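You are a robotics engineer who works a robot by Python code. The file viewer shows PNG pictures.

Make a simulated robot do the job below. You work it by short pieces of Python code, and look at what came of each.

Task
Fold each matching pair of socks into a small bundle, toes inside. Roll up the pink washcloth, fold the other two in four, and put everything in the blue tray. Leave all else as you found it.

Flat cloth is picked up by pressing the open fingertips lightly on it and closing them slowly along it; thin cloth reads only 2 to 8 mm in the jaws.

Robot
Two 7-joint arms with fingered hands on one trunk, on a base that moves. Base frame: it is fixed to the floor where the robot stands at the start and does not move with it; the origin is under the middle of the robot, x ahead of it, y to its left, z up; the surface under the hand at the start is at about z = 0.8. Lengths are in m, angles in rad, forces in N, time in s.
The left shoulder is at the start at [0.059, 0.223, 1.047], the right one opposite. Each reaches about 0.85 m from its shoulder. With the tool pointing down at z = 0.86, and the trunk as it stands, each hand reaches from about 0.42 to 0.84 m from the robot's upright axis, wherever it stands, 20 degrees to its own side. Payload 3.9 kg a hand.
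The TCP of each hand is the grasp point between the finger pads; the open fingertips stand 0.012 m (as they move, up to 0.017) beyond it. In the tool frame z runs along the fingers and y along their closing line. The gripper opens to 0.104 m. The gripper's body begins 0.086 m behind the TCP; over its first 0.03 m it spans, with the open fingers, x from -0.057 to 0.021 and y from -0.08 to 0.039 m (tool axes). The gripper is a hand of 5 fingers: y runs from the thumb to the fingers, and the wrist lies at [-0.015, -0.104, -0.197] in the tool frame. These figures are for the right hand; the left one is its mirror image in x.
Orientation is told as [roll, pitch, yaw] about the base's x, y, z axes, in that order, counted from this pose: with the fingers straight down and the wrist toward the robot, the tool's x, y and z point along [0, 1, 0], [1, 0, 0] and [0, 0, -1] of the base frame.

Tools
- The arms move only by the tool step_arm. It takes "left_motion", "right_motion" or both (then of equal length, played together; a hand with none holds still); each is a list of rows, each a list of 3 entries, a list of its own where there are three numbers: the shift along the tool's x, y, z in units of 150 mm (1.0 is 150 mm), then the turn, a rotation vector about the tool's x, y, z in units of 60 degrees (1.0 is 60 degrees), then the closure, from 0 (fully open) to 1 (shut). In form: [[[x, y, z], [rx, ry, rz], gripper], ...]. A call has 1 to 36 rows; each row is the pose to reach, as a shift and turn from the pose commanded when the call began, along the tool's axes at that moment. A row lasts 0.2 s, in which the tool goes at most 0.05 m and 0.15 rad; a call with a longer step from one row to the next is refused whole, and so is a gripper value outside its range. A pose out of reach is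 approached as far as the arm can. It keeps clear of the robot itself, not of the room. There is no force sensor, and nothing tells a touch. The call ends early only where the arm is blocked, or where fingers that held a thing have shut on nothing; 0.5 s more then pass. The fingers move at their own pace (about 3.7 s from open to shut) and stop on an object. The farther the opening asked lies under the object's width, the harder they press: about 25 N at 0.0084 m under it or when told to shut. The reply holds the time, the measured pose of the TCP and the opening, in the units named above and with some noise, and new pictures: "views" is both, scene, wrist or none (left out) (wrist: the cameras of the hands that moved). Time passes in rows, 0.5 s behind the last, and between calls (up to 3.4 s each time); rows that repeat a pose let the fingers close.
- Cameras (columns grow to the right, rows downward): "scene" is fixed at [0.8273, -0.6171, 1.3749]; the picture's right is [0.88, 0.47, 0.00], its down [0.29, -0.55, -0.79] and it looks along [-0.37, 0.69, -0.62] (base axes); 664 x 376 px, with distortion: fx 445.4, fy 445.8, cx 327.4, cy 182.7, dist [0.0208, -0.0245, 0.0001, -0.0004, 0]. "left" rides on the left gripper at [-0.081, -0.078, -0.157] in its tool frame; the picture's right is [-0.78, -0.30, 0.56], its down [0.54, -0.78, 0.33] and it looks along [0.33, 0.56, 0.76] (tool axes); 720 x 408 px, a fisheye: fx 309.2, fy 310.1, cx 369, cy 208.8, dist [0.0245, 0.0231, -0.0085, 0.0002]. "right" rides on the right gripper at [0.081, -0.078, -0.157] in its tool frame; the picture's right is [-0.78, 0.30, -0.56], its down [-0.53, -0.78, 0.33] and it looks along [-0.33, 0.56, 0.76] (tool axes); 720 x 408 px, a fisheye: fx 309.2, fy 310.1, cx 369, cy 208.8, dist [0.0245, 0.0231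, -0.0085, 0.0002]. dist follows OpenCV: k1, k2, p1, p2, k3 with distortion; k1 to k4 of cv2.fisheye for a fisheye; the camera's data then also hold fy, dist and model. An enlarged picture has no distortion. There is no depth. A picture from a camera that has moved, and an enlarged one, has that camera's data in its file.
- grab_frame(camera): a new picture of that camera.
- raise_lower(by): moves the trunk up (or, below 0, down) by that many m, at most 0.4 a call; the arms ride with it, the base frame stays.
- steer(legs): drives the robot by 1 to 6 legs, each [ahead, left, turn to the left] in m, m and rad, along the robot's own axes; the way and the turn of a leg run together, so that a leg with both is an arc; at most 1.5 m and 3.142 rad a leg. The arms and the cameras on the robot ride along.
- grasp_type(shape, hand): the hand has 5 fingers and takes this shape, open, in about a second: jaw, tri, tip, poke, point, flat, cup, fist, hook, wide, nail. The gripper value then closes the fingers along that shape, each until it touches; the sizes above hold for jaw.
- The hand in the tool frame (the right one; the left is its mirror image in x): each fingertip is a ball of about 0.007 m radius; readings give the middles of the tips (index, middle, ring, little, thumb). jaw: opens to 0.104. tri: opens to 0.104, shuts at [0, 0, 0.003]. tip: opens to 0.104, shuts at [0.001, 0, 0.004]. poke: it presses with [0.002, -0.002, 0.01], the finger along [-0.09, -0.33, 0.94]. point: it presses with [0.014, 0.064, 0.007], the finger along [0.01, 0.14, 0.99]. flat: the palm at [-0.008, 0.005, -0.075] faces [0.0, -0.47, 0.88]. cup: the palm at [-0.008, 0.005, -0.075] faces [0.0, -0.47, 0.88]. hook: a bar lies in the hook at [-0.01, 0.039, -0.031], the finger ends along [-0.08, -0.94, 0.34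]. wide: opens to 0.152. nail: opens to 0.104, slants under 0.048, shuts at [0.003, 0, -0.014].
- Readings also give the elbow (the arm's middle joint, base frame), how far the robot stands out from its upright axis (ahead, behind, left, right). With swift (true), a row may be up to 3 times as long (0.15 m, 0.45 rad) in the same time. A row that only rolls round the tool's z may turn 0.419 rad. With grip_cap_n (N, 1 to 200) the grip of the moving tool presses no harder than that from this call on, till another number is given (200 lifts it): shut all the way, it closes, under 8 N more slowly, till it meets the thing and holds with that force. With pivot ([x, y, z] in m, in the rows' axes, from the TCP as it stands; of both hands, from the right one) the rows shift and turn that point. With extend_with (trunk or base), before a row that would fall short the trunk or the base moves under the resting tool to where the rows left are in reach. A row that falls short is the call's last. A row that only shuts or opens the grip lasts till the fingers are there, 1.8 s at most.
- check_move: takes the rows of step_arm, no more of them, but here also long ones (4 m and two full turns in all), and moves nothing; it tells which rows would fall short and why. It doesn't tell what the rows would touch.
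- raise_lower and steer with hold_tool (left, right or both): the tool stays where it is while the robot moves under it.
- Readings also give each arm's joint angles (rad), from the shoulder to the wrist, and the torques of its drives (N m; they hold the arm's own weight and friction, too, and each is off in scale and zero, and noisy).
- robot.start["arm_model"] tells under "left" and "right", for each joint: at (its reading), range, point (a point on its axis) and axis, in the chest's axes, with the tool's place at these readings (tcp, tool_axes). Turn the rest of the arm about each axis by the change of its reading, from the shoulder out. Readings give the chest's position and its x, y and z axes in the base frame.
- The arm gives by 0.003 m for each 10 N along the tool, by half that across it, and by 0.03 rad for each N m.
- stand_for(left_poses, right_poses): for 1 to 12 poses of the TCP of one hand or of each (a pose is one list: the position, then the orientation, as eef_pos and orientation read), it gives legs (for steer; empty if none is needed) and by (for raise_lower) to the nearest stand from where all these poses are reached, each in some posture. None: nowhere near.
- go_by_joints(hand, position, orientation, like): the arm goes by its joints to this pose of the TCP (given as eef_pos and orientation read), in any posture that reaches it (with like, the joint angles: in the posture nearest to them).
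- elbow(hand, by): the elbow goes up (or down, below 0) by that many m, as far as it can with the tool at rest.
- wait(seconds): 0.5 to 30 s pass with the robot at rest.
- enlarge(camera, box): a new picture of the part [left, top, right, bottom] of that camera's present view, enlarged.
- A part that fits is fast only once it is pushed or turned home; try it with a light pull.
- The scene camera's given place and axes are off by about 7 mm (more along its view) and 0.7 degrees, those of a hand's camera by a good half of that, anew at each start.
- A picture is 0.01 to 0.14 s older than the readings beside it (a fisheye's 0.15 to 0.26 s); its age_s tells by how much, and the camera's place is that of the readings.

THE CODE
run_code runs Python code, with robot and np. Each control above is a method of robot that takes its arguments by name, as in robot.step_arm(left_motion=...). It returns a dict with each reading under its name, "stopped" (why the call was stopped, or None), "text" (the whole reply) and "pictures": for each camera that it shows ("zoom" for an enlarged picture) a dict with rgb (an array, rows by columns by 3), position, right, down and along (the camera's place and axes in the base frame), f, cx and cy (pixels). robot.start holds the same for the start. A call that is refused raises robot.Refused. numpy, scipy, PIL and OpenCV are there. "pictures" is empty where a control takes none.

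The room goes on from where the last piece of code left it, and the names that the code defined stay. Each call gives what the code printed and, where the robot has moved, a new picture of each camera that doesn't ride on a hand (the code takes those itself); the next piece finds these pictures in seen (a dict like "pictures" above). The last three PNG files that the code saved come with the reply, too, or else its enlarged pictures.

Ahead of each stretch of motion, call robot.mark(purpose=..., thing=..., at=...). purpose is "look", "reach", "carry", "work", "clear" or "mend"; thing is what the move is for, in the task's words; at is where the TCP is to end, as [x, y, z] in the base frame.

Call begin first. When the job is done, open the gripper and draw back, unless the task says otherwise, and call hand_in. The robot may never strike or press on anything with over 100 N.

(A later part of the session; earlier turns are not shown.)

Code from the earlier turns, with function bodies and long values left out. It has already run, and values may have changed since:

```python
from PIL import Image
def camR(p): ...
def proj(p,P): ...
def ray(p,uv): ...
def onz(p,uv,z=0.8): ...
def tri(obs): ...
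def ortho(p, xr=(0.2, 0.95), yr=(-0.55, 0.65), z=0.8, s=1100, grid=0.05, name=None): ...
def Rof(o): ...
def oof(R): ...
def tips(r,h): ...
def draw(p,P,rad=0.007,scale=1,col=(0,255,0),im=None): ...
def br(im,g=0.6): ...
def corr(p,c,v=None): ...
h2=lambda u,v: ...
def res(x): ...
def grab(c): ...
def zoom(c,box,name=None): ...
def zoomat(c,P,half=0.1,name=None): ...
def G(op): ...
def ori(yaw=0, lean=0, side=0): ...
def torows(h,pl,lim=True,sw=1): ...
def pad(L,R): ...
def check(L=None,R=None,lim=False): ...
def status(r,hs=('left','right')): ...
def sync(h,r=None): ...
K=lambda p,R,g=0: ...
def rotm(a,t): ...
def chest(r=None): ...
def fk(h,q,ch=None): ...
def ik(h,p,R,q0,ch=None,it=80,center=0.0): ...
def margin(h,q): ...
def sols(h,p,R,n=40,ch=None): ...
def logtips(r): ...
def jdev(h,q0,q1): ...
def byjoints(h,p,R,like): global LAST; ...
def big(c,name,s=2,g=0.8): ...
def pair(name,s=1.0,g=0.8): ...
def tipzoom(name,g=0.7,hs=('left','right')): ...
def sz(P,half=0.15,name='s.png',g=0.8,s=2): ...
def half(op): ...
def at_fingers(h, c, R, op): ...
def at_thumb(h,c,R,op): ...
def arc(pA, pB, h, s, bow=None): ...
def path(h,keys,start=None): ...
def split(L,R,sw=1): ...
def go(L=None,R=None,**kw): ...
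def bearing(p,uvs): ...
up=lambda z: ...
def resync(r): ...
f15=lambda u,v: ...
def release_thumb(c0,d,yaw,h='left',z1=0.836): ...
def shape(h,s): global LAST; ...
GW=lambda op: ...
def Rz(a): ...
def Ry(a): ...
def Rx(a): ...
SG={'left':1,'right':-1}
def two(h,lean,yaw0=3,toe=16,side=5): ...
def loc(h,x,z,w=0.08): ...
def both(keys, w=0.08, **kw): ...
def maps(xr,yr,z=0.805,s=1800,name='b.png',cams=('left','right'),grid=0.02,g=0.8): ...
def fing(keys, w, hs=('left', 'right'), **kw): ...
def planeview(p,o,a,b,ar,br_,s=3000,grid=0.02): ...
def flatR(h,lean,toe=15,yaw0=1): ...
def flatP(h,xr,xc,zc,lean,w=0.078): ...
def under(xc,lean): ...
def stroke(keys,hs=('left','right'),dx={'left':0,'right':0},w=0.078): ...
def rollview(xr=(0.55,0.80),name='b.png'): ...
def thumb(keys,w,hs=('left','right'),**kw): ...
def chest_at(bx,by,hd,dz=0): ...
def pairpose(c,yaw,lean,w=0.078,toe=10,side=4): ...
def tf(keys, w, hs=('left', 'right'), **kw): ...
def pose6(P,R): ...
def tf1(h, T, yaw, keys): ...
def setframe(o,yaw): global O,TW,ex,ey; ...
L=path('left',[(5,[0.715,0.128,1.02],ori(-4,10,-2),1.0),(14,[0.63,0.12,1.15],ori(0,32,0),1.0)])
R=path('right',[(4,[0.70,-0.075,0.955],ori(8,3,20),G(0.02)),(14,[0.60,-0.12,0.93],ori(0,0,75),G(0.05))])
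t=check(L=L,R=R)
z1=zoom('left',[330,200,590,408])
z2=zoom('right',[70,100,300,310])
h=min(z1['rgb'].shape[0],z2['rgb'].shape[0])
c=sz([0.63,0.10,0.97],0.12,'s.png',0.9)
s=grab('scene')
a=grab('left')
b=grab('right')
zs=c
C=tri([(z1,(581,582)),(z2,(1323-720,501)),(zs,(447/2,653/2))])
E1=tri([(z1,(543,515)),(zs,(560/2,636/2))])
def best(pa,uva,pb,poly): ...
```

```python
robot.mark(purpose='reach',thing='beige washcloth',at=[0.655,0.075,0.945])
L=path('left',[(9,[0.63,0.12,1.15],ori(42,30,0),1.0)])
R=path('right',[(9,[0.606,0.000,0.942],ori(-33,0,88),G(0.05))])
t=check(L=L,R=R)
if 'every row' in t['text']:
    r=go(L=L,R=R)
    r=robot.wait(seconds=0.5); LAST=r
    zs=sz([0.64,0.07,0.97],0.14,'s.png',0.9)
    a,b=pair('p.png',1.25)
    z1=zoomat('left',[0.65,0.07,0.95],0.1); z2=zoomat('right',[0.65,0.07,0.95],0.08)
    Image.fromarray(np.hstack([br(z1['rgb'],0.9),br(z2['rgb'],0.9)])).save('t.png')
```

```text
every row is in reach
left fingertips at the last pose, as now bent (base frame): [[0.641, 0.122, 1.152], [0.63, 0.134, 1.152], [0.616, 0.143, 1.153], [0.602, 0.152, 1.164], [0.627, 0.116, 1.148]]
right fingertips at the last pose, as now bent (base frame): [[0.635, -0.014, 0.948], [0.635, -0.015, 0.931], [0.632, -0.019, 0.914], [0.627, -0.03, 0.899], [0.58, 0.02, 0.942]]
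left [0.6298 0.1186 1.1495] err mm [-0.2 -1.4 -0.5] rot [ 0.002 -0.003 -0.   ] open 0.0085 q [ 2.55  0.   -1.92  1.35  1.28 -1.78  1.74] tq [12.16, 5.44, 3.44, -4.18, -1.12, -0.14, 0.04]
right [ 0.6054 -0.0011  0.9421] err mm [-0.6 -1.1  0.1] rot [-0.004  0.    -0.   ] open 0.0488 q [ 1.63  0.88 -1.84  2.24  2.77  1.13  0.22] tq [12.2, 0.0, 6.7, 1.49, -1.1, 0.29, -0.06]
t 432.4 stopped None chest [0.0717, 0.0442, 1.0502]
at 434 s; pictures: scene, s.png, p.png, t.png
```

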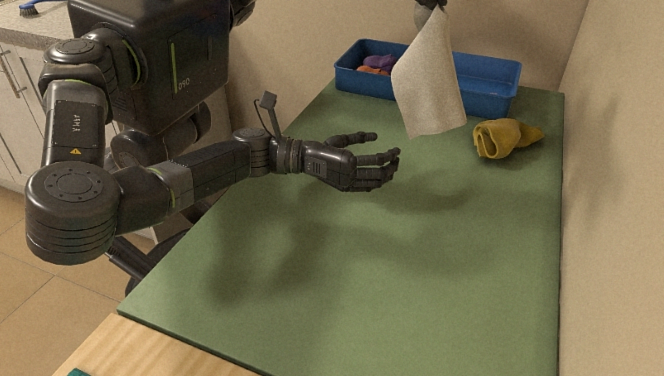

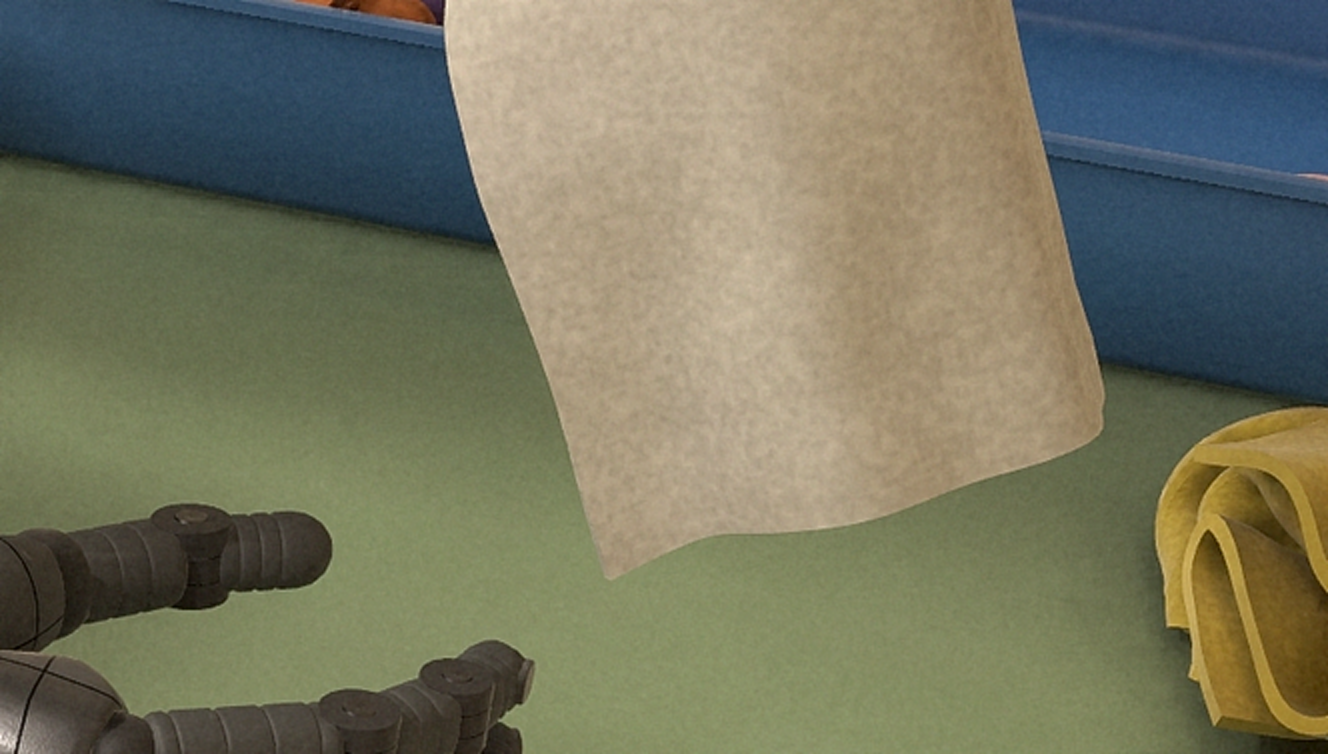

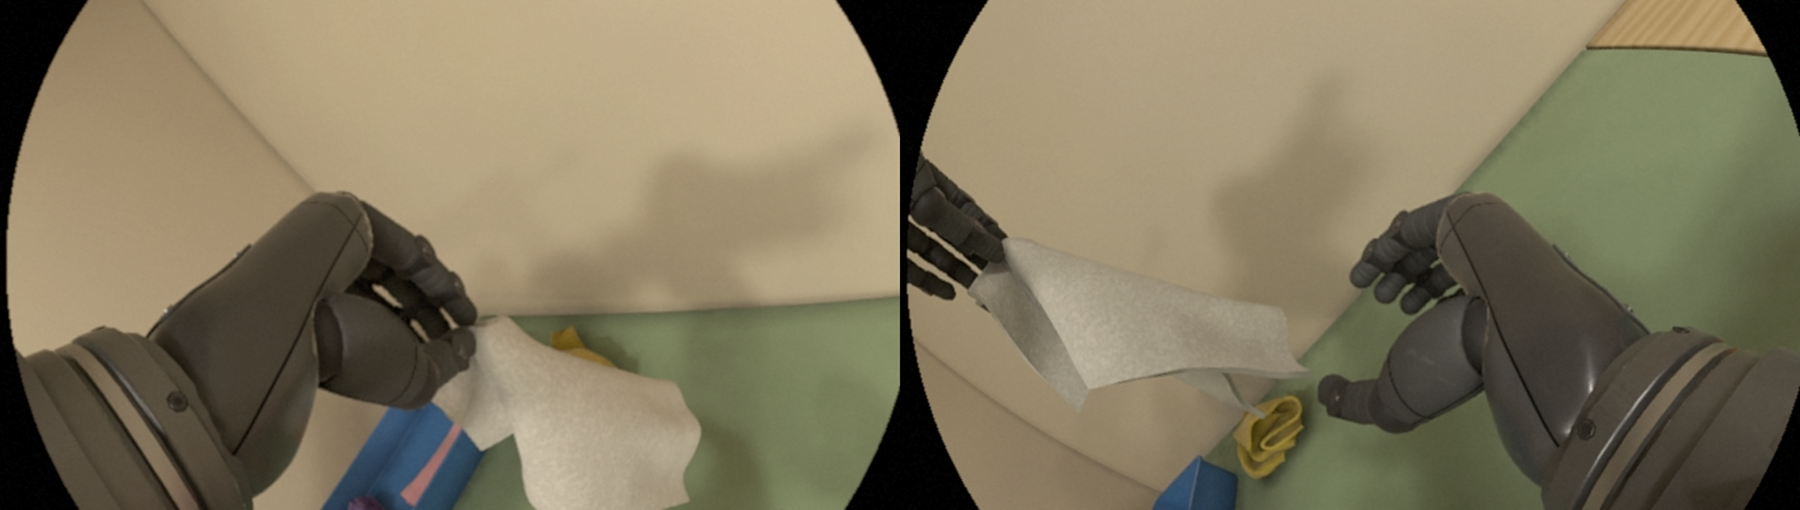

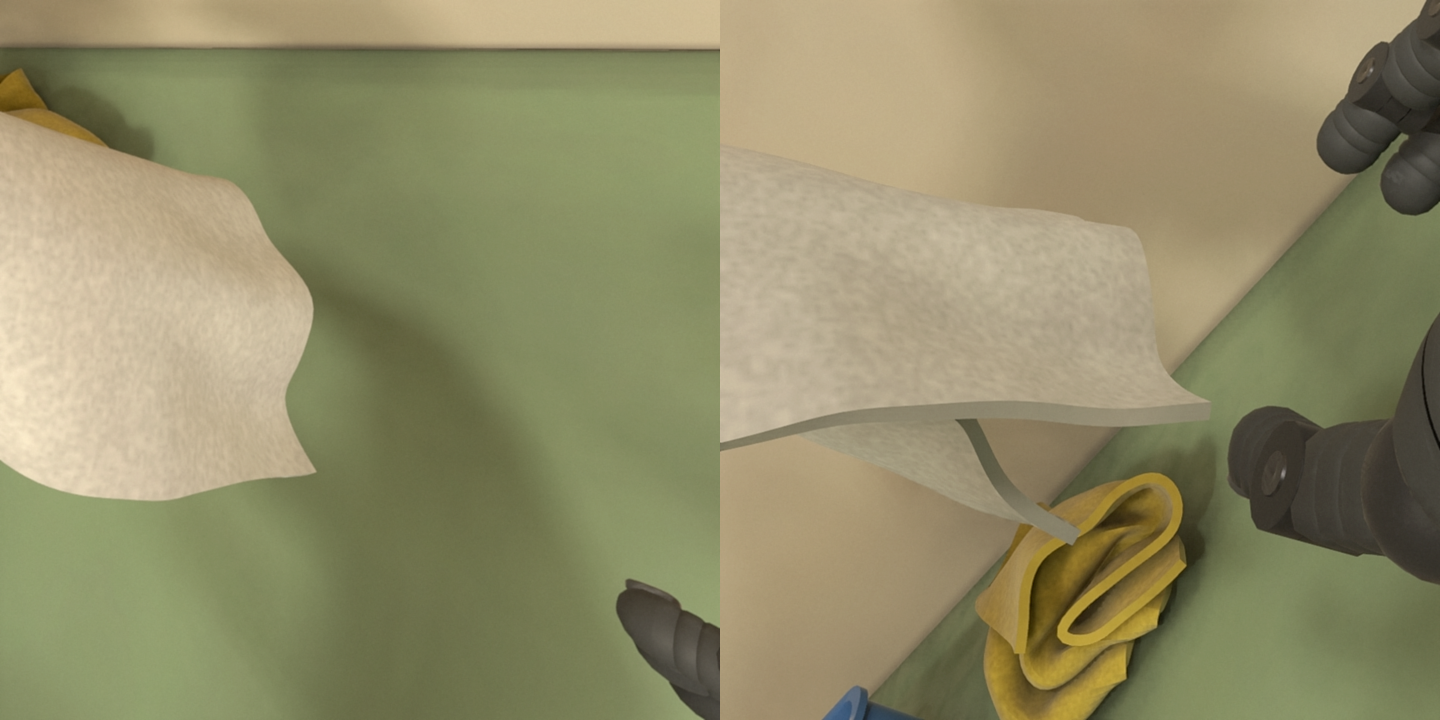

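```python
C=tri([(z1,(317,471)),(z2,(1210-720,403)),(zs,(611/2,580/2))]); print('corner',C)
for uv in [(1150-720,404),(1090-720,406),(1000-720,401),(900-720,406)]:
    print('side',best(z2,uv,zs,np.array([(611,580),(595,545),(570,450),(540,350),(500,250),(470,160)])/2))
for uv in [(1185-720,388),(1160-720,358),(1150-720,300)]:
    print('bottom',best(z2,uv,z1,[(317,471),(297,440),(286,400),(300,360),(314,310),(300,275)]))
print('other corner',best(z2,(1077-720,541),b,[((1263-900)/1.25,415/1.25),((1264-900)/1.25,415/1.25)]))
```

```text
corner (array([0.63511861, 0.06448252, 0.92405579]), [np.float64(0.0010889414380159347), np.float64(0.0018356782627805572), np.float64(0.0008898074307276705)])
side (np.float64(4.5693386132894753e-05), array([0.62574573, 0.0670537 , 0.94083909]))
side (np.float64(3.153959386754126e-05), array([0.61908348, 0.06957599, 0.95443511]))
side (np.float64(2.0632498380592033e-05), array([0.60988401, 0.07074508, 0.97396243]))
side (np.float64(3.1339400174604106e-05), array([0.59948226, 0.07274207, 0.99191649]))
bottom (np.float64(0.0007623506494631522), array([0.64037029, 0.06955081, 0.92981688]))
bottom (np.float64(1.5759280997923455e-06), array([0.64003298, 0.06593784, 0.94058086]))
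bottom (np.float64(3.850560598530834e-05), array([0.6610568, 0.0685067, 0.9444411]))
other corner (np.float64(1.9815013699280255e-07), array([ 0.45216853, -0.08871754,  1.03003428]))
at 434 s; pictures: none, as the robot has not moved
```

```python
Pc=np.array([0.640,0.069,0.953])
qR=np.array(LAST['right_joint angles'])
for yaw,side in [(-45,90),(-55,90),(-45,105),(-55,105),(-65,100)]:
    Rr=ori(yaw,0,side)
    t=robot.check_move(right_motion=torows('right',path('right',[(4,Pc-0.05*Rr[:,2],Rr,None),(8,Pc,Rr,None)]),False))['text'].split('\n')[0]
    q,e,J=ik('right',Pc,Rr,qR,center=0.03)
    print(yaw,side,t,q.round(2),'elbow',J[3].round(2),'wrist',J[5].round(2))
```

```text
-45 90 every row is in reach [ 1.24  0.5  -1.37  2.03  2.75  1.39 -0.14] elbow [ 0.4 -0.3  0.9] wrist [0.43 0.   0.94]
-55 90 every row is in reach [ 1.11  0.34 -1.24  1.98  2.61  1.56 -0.29] elbow [ 0.39 -0.25  0.86] wrist [0.42 0.04 0.94]
-45 105 every row is in reach [ 1.18  0.47 -1.44  1.93  2.42  1.35  0.16] elbow [ 0.39 -0.29  0.88] wrist [0.43 0.01 0.89]
-55 105 every row is in reach [ 1.1   0.35 -1.36  1.87  2.35  1.5   0.03] elbow [ 0.38 -0.25  0.86] wrist [0.43 0.05 0.89]
-65 100 every row is in reach [ 1.04  0.22 -1.25  1.82  2.32  1.65 -0.17] elbow [ 0.38 -0.21  0.84] wrist [0.42 0.08 0.9 ]
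at 434 s; pictures: scene
```

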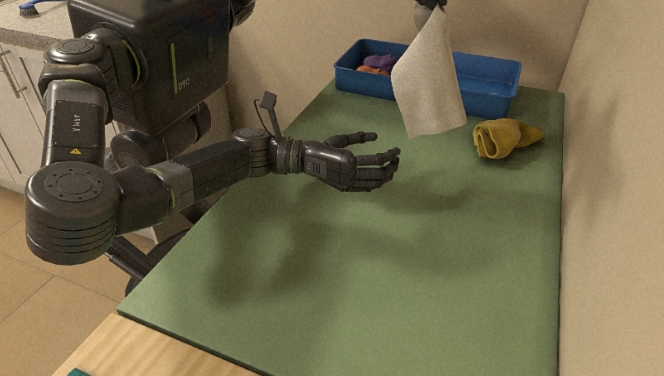

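```python
Rr=ori(-41,0,95)
r=go(R=path('right',[(3,Pc-0.042*Rr[:,2]-0.004*Rr[:,1],Rr,G(0.05)),(7,Pc,Rr,G(0.046))]))
print(r['right_elbow'],np.round(tips(r,'right'),4))
zs=sz([0.64,0.07,0.96],0.1,'s.png',0.9)
z1=zoomat('left',[0.64,0.07,0.95],0.08); z2=zoomat('right',[0.64,0.07,0.953],0.06)
Image.fromarray(np.hstack([br(z1['rgb'],0.9),br(z2['rgb'],0.9)])).save('t.png')
```

```text
right [0.6398 0.0687 0.9527] err mm [-0.2 -0.3 -0.3] rot [-0.003  0.003  0.002] open 0.0465 q [ 1.52  0.55 -1.73  2.02  2.74  1.39  0.22] tq [14.67, 0.73, 7.06, 1.99, -1.07, 0.14, -0.1]
t 436.1 stopped None chest [0.0722, 0.0449, 1.0501]
[0.416, -0.308, 0.976] [[0.6652 0.0517 0.9599]
 [0.6659 0.053  0.9421]
 [0.6646 0.0503 0.9245]
 [0.6593 0.0412 0.9103]
 [0.6173 0.0916 0.9538]]
at 436 s; pictures: scene, s.png, t.png
```

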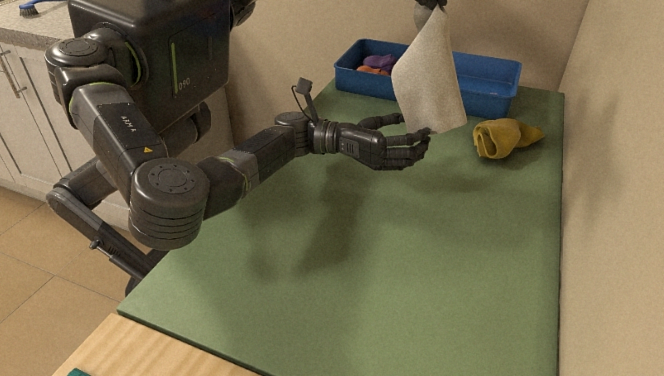

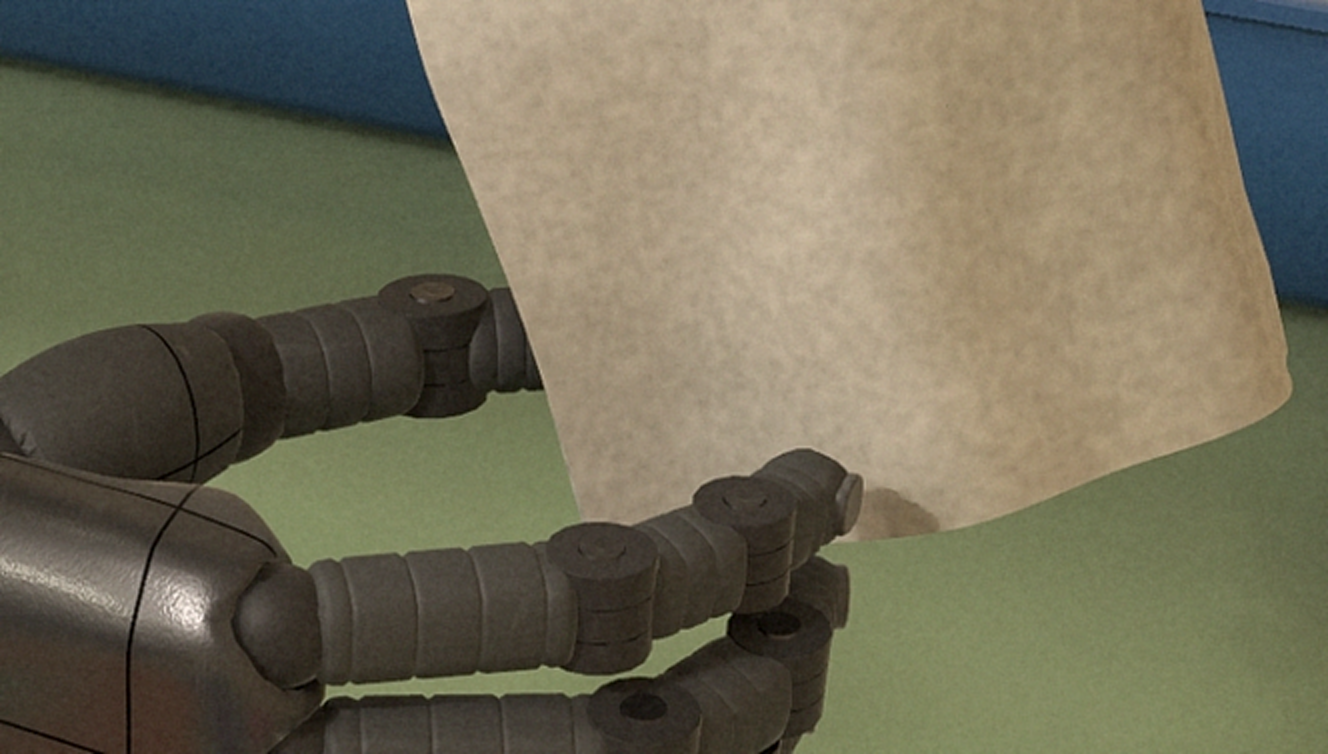

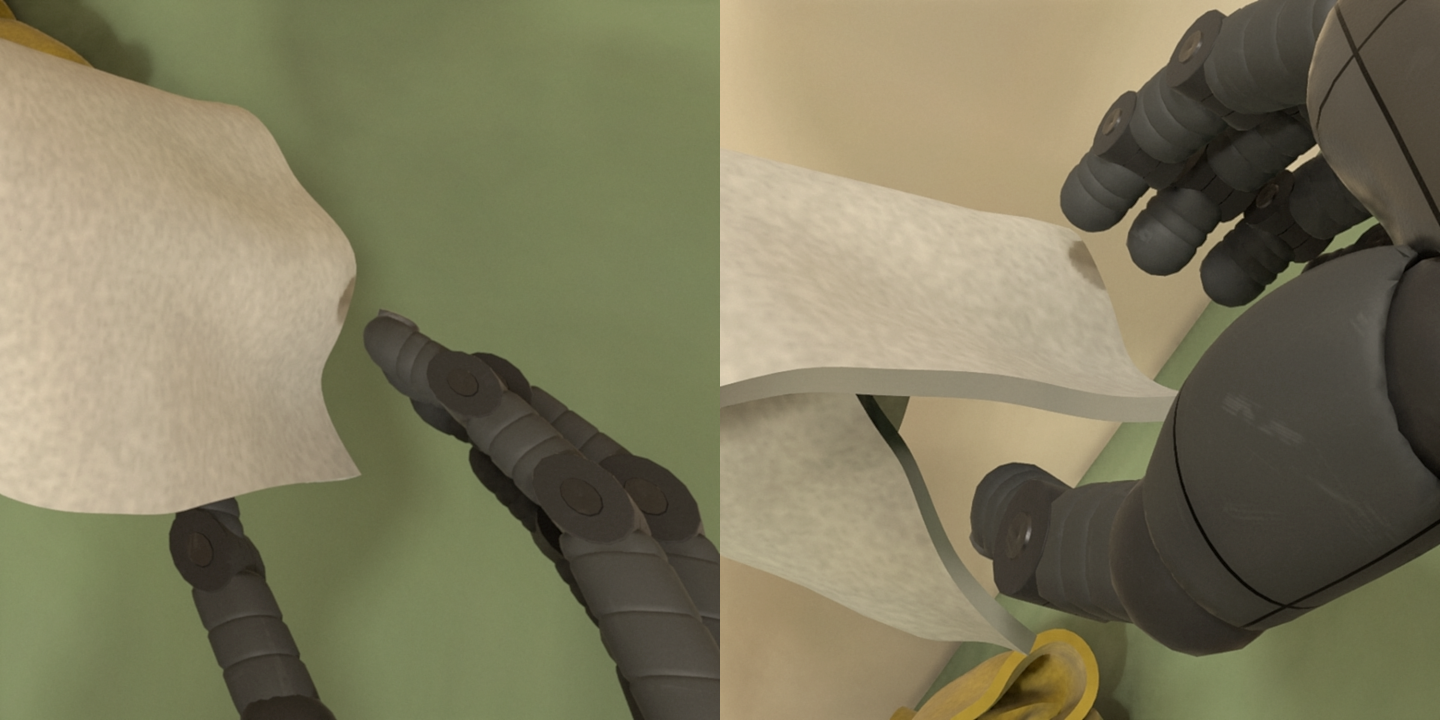

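```python
r=go(R=path('right',[(9,None,None,1.0),(11,None,None,1.0)]),grip_cap_n=15)
z2=zoomat('right',[0.64,0.07,0.953],0.06); Image.fromarray(br(z2['rgb'],0.9)).save('t.png')
R=path('right',[(6,[0.635,-0.005,1.01],ori(-15,5,60),1.0),(12,[0.63,-0.045,1.09],ori(10,20,25),1.0),(17,[0.625,-0.03,1.165],ori(15,30,12),1.0)])
L=path('left',[(6,[0.63,0.135,1.13],ori(12,28,-5),1.0),(12,[0.63,0.145,1.08],ori(-12,22,-14),1.0),(17,[0.63,0.125,1.045],ori(-15,15,-28),1.0)])
t=check(L=L,R=R)
```

```text
right [0.6396 0.0683 0.9526] err mm [-0.4 -0.7 -0.4] rot [-0.004  0.003  0.002] open 0.0097 q [ 1.52  0.55 -1.73  2.03  2.74  1.39  0.22] tq [14.9, 0.29, 7.0, 1.94, -1.11, 0.2, -0.1]
t 439.9 stopped None chest [0.0721, 0.0448, 1.0501]
right hand would fall short: row 2, 3, 4, 5, 6, 7, 8, 9, 10, 11, 12, 13, 14, 15, 16, 17 (row 2: joint 5 at its end (1 is at the shoulder); short by 0.008 m and 0.07 rad; another posture of the arm reaches the last pose; with extend_with the robot looks for a place from which the rows are in reach)
left fingertips at the last pose, as now bent (base frame): [[0.637, 0.116, 1.048], [0.642, 0.13, 1.04], [0.645, 0.145, 1.034], [0.651, 0.163, 1.038], [0.625, 0.126, 1.044]]
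right fingertips at the last pose, as now bent (base frame): [[0.633, -0.021, 1.168], [0.638, -0.038, 1.166], [0.64, -0.054, 1.163], [0.642, -0.072, 1.172], [0.622, -0.03, 1.164]]
at 440 s; pictures: scene, t.png
```

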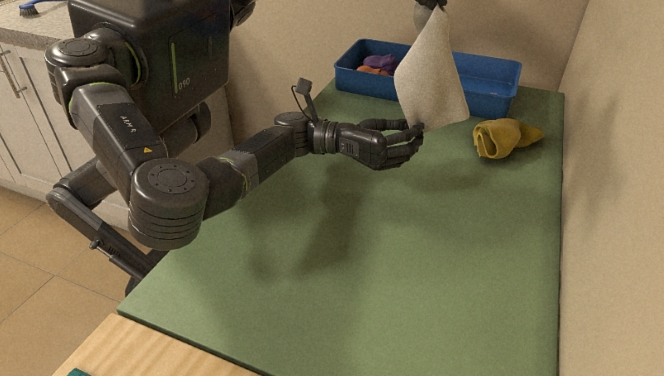

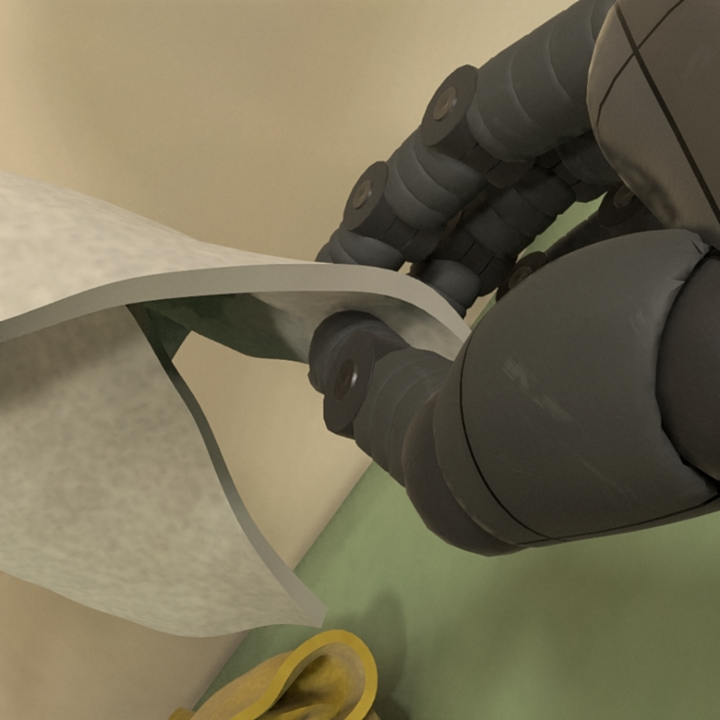

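```python
R=path('right',[(5,[0.632,0.020,0.975],ori(-8,0,92),1.0),(9,[0.630,-0.015,1.010],ori(12,0,76),1.0),(14,[0.630,-0.045,1.085],ori(16,12,42),1.0),(20,[0.625,-0.03,1.165],ori(15,30,12),1.0)])
L=path('left',[(9,[0.63,0.135,1.13],ori(10,28,-5),1.0),(14,[0.63,0.145,1.085],ori(-10,22,-14),1.0),(20,[0.63,0.125,1.045],ori(-15,15,-28),1.0)])
t=check(L=L,R=R)
def sim(h,rows,q0=None,ch=None,every=3):
    q=np.array(q0 if q0 is not None else LAST[h+'_joint angles'])
    for i,(p,R_,g) in enumerate(rows):
        q,e,J=ik(h,p,R_,q,ch,it=30)
        if i%every==every-1 or i==len(rows)-1: print(h,i+1,f'e={e:.3f}',q.round(2),'elb',J[3].round(2),'wr',J[5].round(2),'cam',(p+R_@np.array([-0.081*SG[h],-0.078,-0.157])).round(2))
sim('right',R); sim('left',L)
```

```text
every row is in reach
left fingertips at the last pose, as now bent (base frame): [[0.637, 0.116, 1.048], [0.642, 0.13, 1.04], [0.645, 0.145, 1.034], [0.651, 0.163, 1.038], [0.625, 0.126, 1.044]]
right fingertips at the last pose, as now bent (base frame): [[0.633, -0.02, 1.168], [0.638, -0.036, 1.166], [0.64, -0.055, 1.163], [0.642, -0.072, 1.172], [0.622, -0.03, 1.164]]
right 3 e=0.000 [ 1.61  0.82 -1.76  2.04  2.64  0.8   0.38] elb [ 0.37 -0.38  1.01] wr [ 0.47 -0.1   0.94] cam [ 0.5  -0.08  1.04]
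right 6 e=0.000 [ 1.59  0.99 -1.6   1.91  2.34  0.16  0.64] elb [ 0.34 -0.42  1.01] wr [ 0.52 -0.18  0.97] cam [ 0.54 -0.14  1.07]
right 9 e=0.000 [ 1.55  0.98 -1.29  1.7   2.31 -0.47  0.57] elb [ 0.34 -0.42  1.01] wr [ 0.57 -0.23  1.04] cam [ 0.58 -0.16  1.13]
right 12 e=0.000 [ 1.86  1.   -1.43  1.7   2.04 -0.65  0.68] elb [ 0.33 -0.43  1.07] wr [ 0.56 -0.23  1.14] cam [ 0.55 -0.14  1.2 ]
right 15 e=0.000 [ 2.09  0.95 -1.49  1.72  1.77 -0.8   0.78] elb [ 0.34 -0.42  1.11] wr [ 0.53 -0.21  1.22] cam [ 0.52 -0.1   1.25]
right 18 e=0.000 [ 2.27  0.88 -1.54  1.8   1.46 -0.91  0.98] elb [ 0.33 -0.4   1.16] wr [ 0.49 -0.16  1.26] cam [ 0.48 -0.06  1.27]
right 20 e=0.000 [ 2.36  0.83 -1.58  1.85  1.27 -0.99  1.06] elb [ 0.33 -0.39  1.18] wr [ 0.46 -0.13  1.28] cam [ 0.47 -0.02  1.27]
left 3 e=0.000 [ 2.56  0.14 -1.88  1.52  1.23 -1.63  1.71] elb [0.32 0.31 1.28] wr [0.46 0.04 1.27] cam [ 0.55 -0.02  1.25]
left 6 e=0.000 [ 2.55  0.29 -1.86  1.67  1.18 -1.46  1.65] elb [0.32 0.36 1.27] wr [0.45 0.09 1.26] cam [0.52 0.01 1.24]
left 9 e=0.000 [ 2.51  0.44 -1.84  1.78  1.13 -1.27  1.56] elb [0.31 0.41 1.25] wr [0.44 0.13 1.25] cam [0.5  0.04 1.24]
left 12 e=0.000 [ 2.42  0.61 -1.8   1.82  1.19 -1.01  1.35] elb [0.3  0.46 1.21] wr [0.46 0.2  1.24] cam [0.49 0.1  1.23]
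left 15 e=0.000 [ 2.32  0.71 -1.77  1.8   1.35 -0.8   1.11] elb [0.3  0.48 1.18] wr [0.48 0.24 1.21] cam [0.49 0.14 1.21]
left 18 e=0.000 [ 2.23  0.72 -1.75  1.75  1.5  -0.7   0.98] elb [0.31 0.49 1.16] wr [0.5  0.26 1.19] cam [0.5  0.15 1.2 ]
left 20 e=0.000 [ 2.17  0.73 -1.72  1.71  1.64 -0.67  0.86] elb [0.32 0.49 1.15] wr [0.52 0.26 1.18] cam [0.51 0.16 1.2 ]
at 441 s; pictures: scene
```

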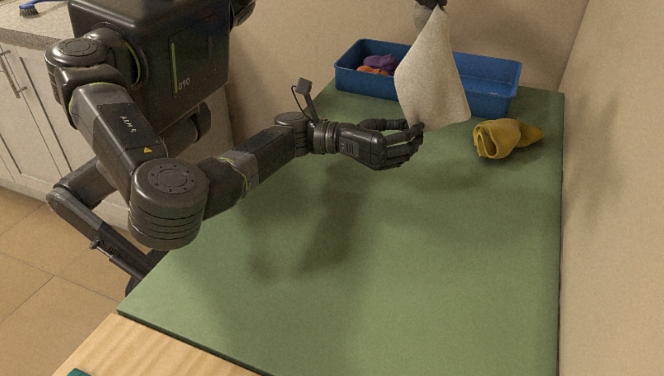

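```python
robot.mark(purpose='work',thing='beige washcloth',at=[0.625,-0.03,1.165])
r=go(L=L,R=R)
print(r['right_opening'])
c=sz([0.63,0.04,1.03],0.30)
a,b=pair('p.png',1.25)
```

```text
left [0.6309 0.125  1.0449] err mm [ 0.9  0.  -0.1] rot [-0.001 -0.003 -0.   ] open 0.0085 q [ 2.19  0.73 -1.75  1.71  1.65 -0.65  0.87] tq [12.29, -1.55, 7.58, -2.44, -0.17, 0.85, -0.04]
right [ 0.6252 -0.0296  1.1652] err mm [0.2 0.4 0.2] rot [-0.001 -0.006  0.   ] open 0.0055 q [ 2.35  0.83 -1.56  1.86  1.26 -1.    1.06] tq [12.94, -2.56, 7.06, -2.92, -0.63, 0.84, -0.07]
t 445.7 stopped None chest [0.0723, 0.0453, 1.0498]
0.0055
at 447 s; pictures: scene, s.png, p.png
```

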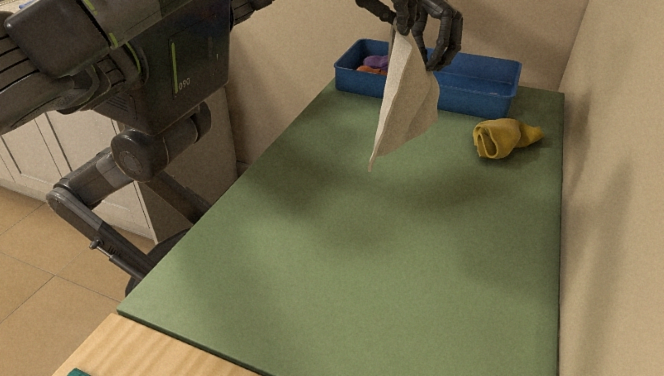

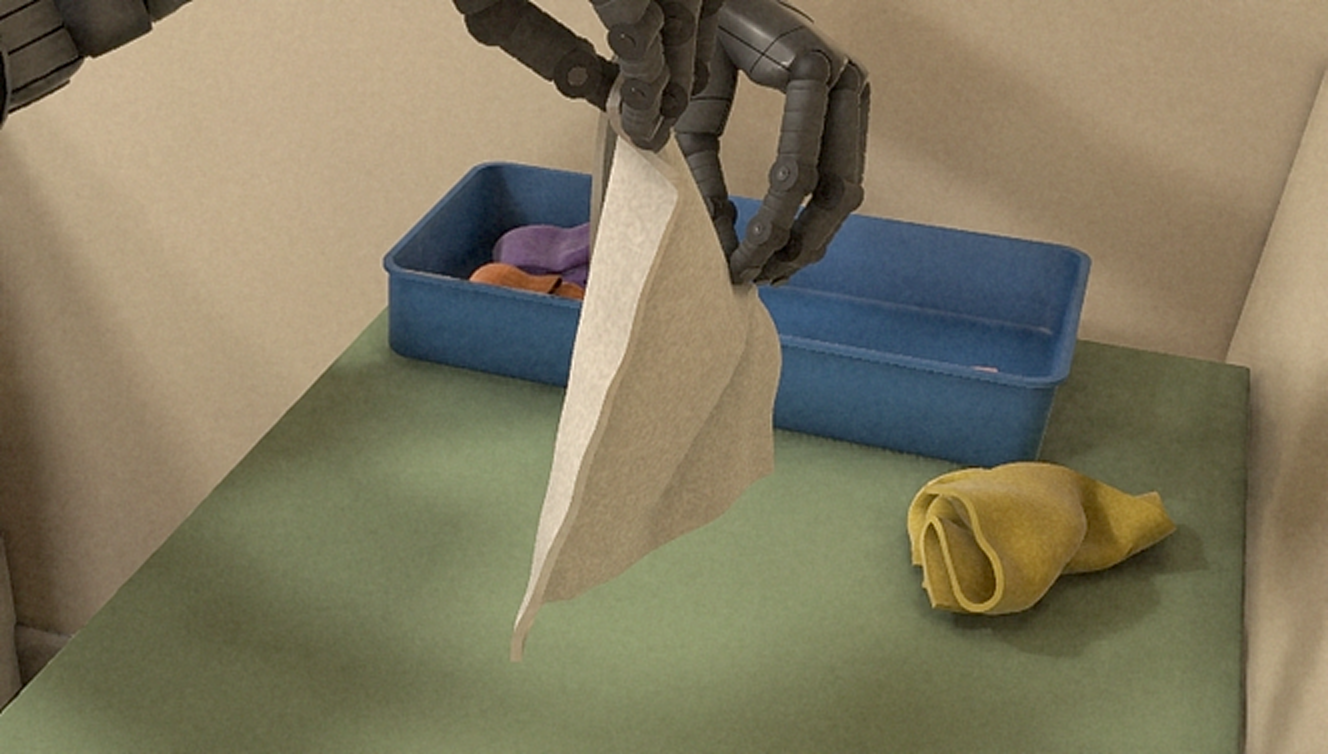

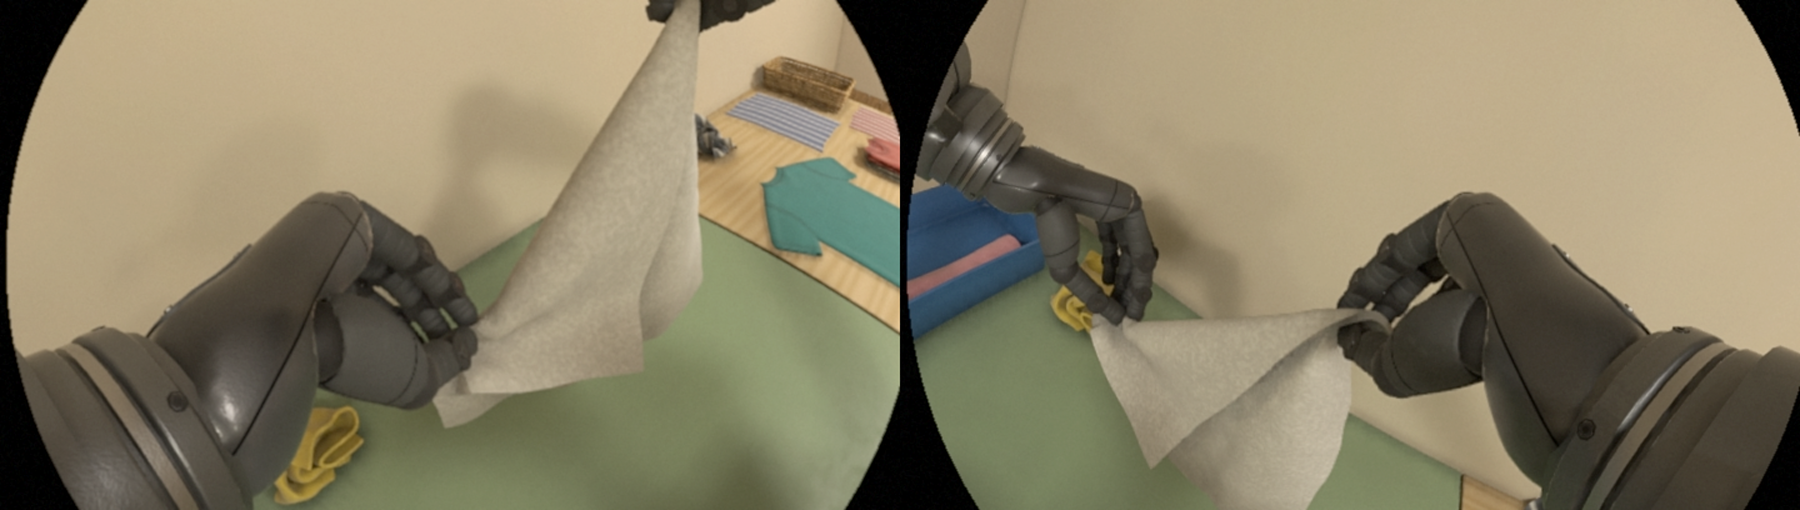

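```python
L=path('left',[(4,[0.63,0.122,1.04],ori(-15,15,-32),G(0.03)),(8,[0.625,0.155,1.01],ori(-10,8,-55),G(0.05)),(12,[0.615,0.165,0.965],ori(0,0,-80),G(0.05))])
t=check(L=L); sim('left',L)
if 'every row' in t['text']:
    r=go(L=L)
    r=robot.wait(seconds=0.5); LAST=r
    c=sz([0.63,0.0,1.0],0.33)
    a,b=pair('p.png',1.25)
```

```text
every row is in reach
left fingertips at the last pose, as now bent (base frame): [[0.624, 0.16, 0.97], [0.623, 0.164, 0.954], [0.621, 0.169, 0.938], [0.623, 0.183, 0.926], [0.61, 0.164, 0.966]]
left 3 e=0.000 [ 2.16  0.73 -1.73  1.7   1.69 -0.62  0.84] elb [0.32 0.49 1.14] wr [0.52 0.27 1.17] cam [0.52 0.16 1.19]
left 6 e=0.000 [ 2.02  0.81 -1.66  1.68  1.89 -0.55  0.72] elb [0.31 0.51 1.11] wr [0.53 0.31 1.14] cam [0.53 0.21 1.18]
left 9 e=0.000 [ 1.77  0.92 -1.53  1.7   2.15 -0.45  0.57] elb [0.29 0.53 1.05] wr [0.53 0.35 1.07] cam [0.54 0.27 1.14]
left 12 e=0.000 [ 1.45  0.98 -1.35  1.77  2.37 -0.25  0.48] elb [0.27 0.54 0.99] wr [0.51 0.36 0.98] cam [0.54 0.31 1.07]
left [0.616  0.1641 0.9654] err mm [ 1.  -0.9  0.4] rot [ 0.    -0.004 -0.003] open 0.0484 q [ 1.43  0.97 -1.32  1.77  2.33 -0.26  0.51] tq [12.2, 2.91, 7.22, 0.59, 0.09, 0.76, 0.01]
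t 452.4 stopped None chest [0.0719, 0.0459, 1.0499]
at 454 s; pictures: scene, s.png, p.png
```

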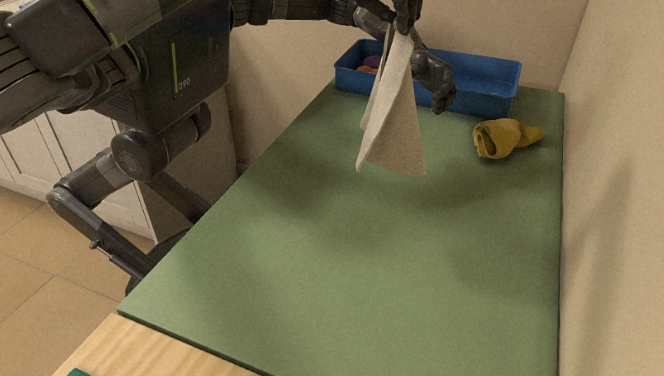

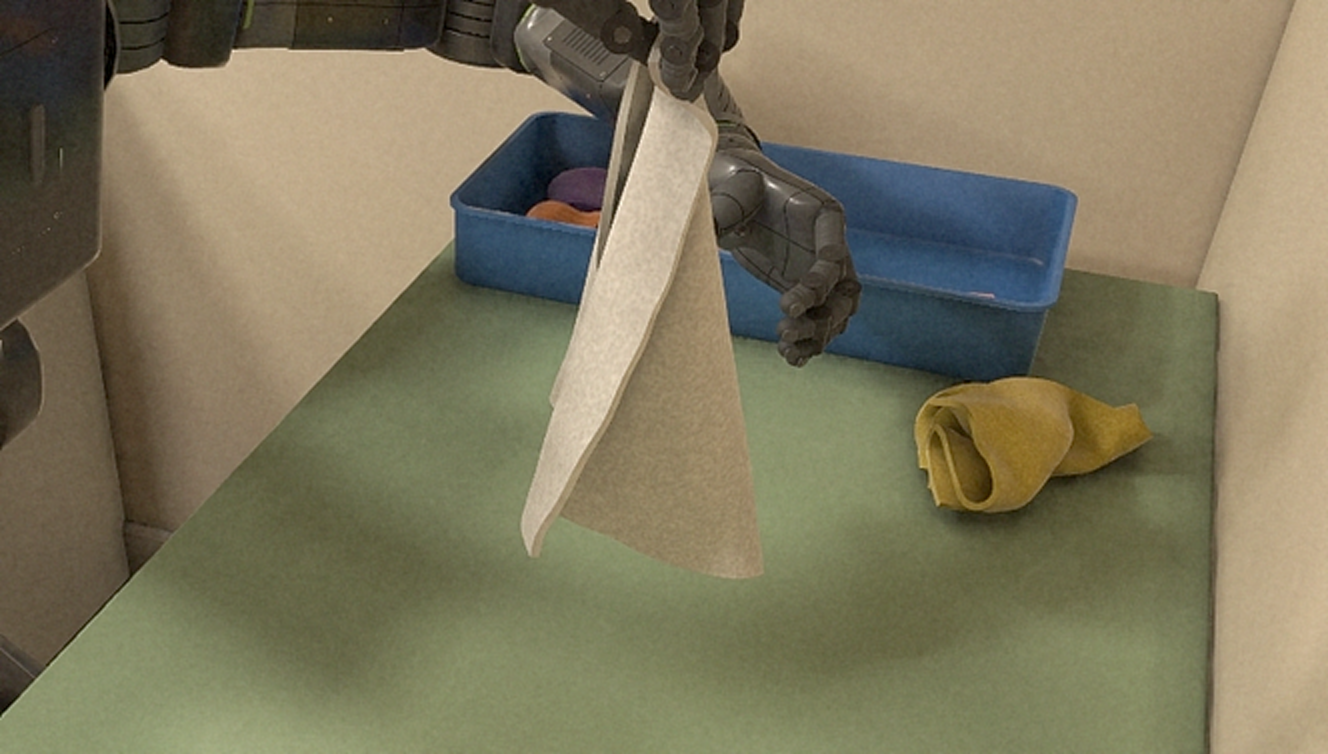

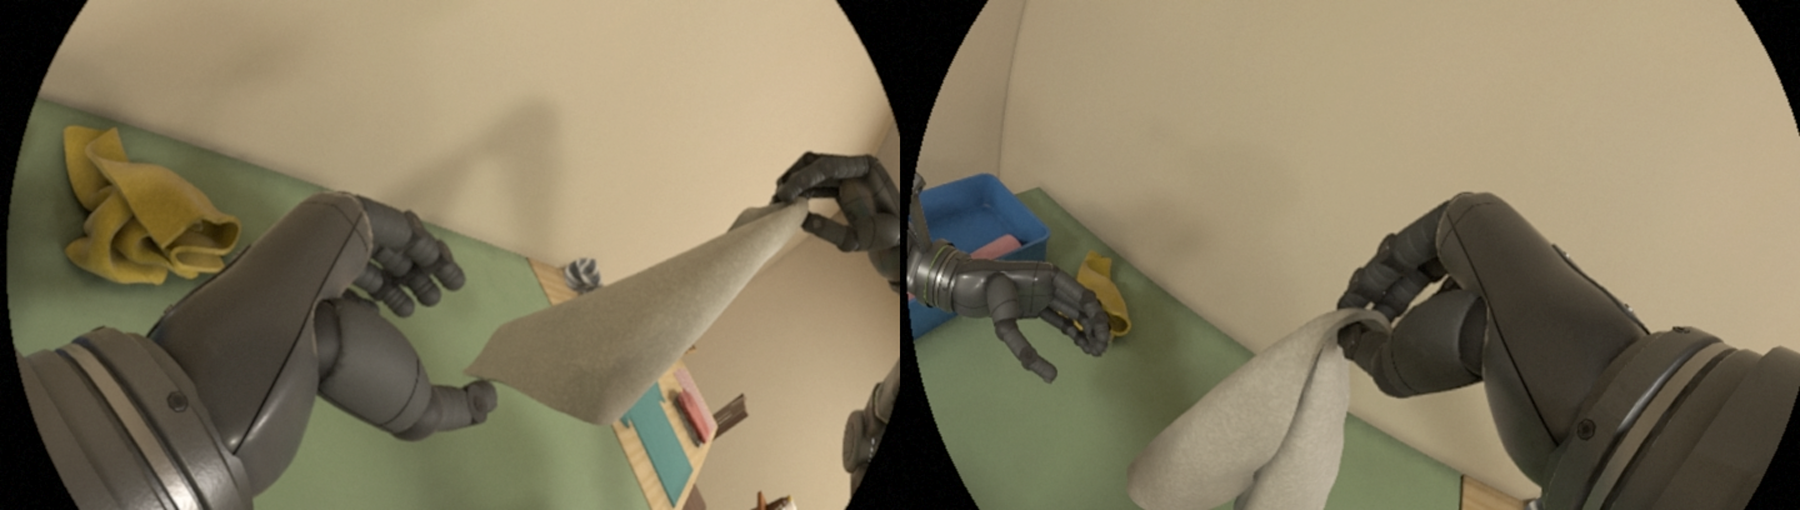

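```python
z2=zoom('right',[170,230,380,408]); Image.fromarray(br(z2['rgb'],0.9)).save('t.png')
zs=sz([0.60,-0.02,0.93],0.16,'s.png',0.9)
z1=zoom('left',[350,150,660,408]); Image.fromarray(br(z1['rgb'],0.9)).save('u.png')
print(z2['rgb'].shape,z1['rgb'].shape, z2['position'],z1['position'])
```

```text
(720, 720, 3) (720, 720, 3) [ 0.46039649 -0.02414775  1.2760982 ] [0.53948812 0.30270586 1.07447606]
at 459 s; pictures: t.png, s.png, u.png
```

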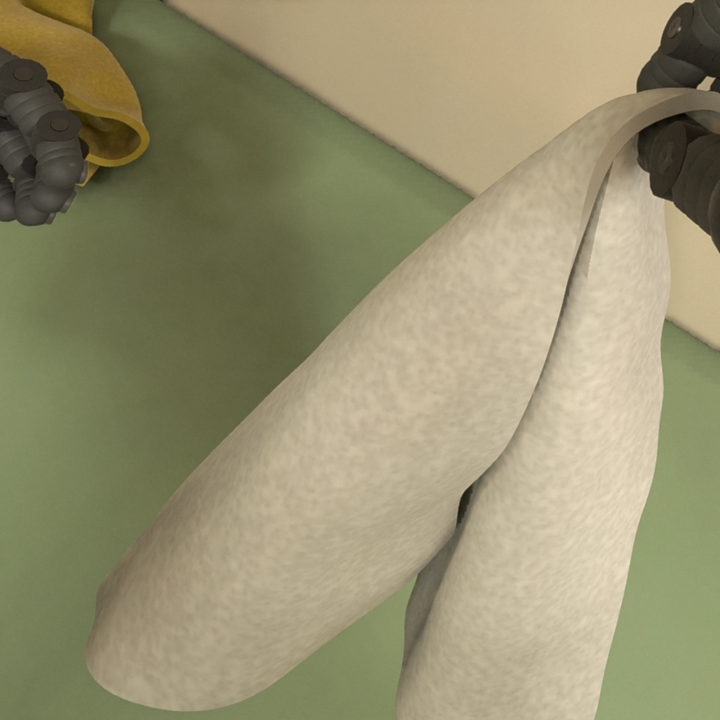

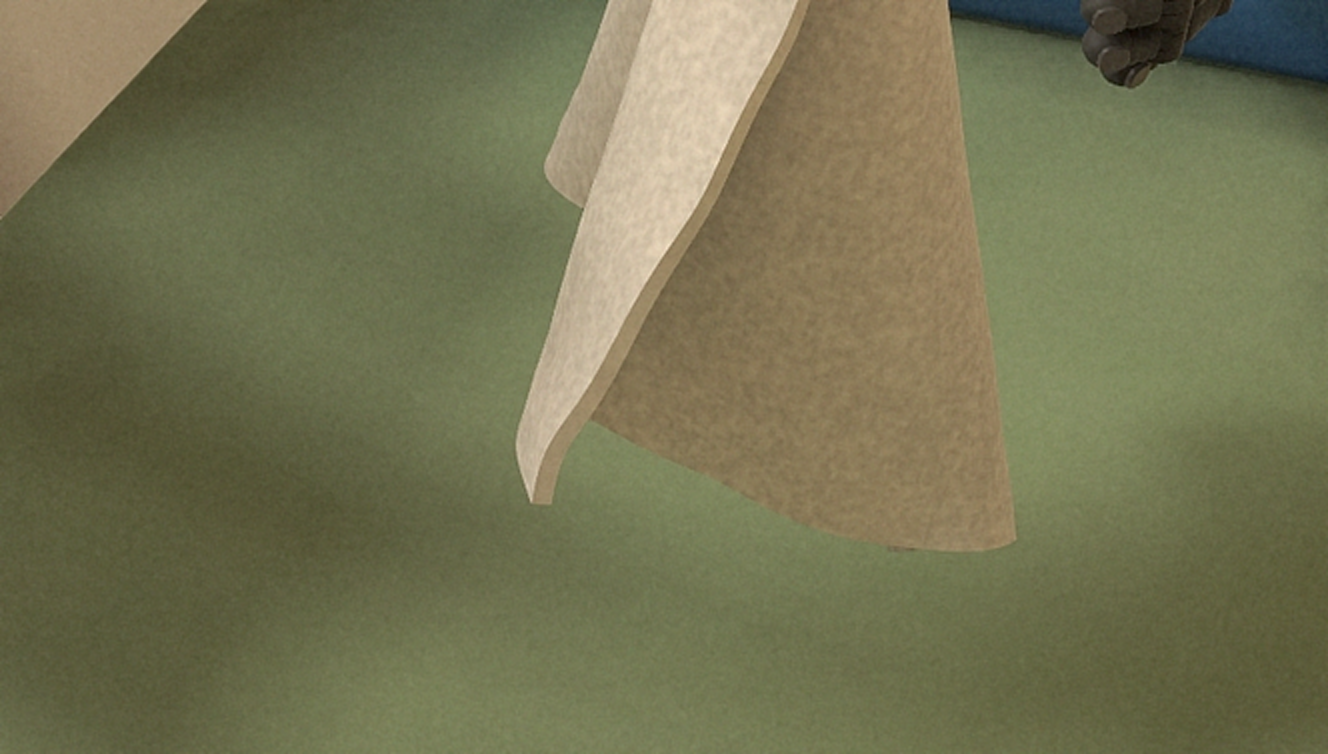

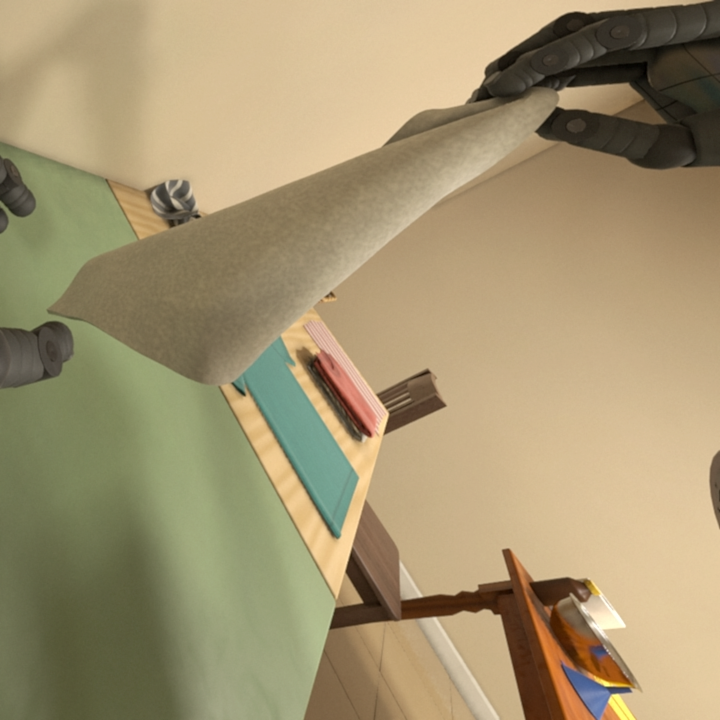

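```python
S0=sz([0.62,0.0,1.0],0.36,'s.png')
Lp=big('left','l.png',2)
Rp=big('right','r.png',2)
```

```text
at 462 s; pictures: s.png, l.png, r.png
```

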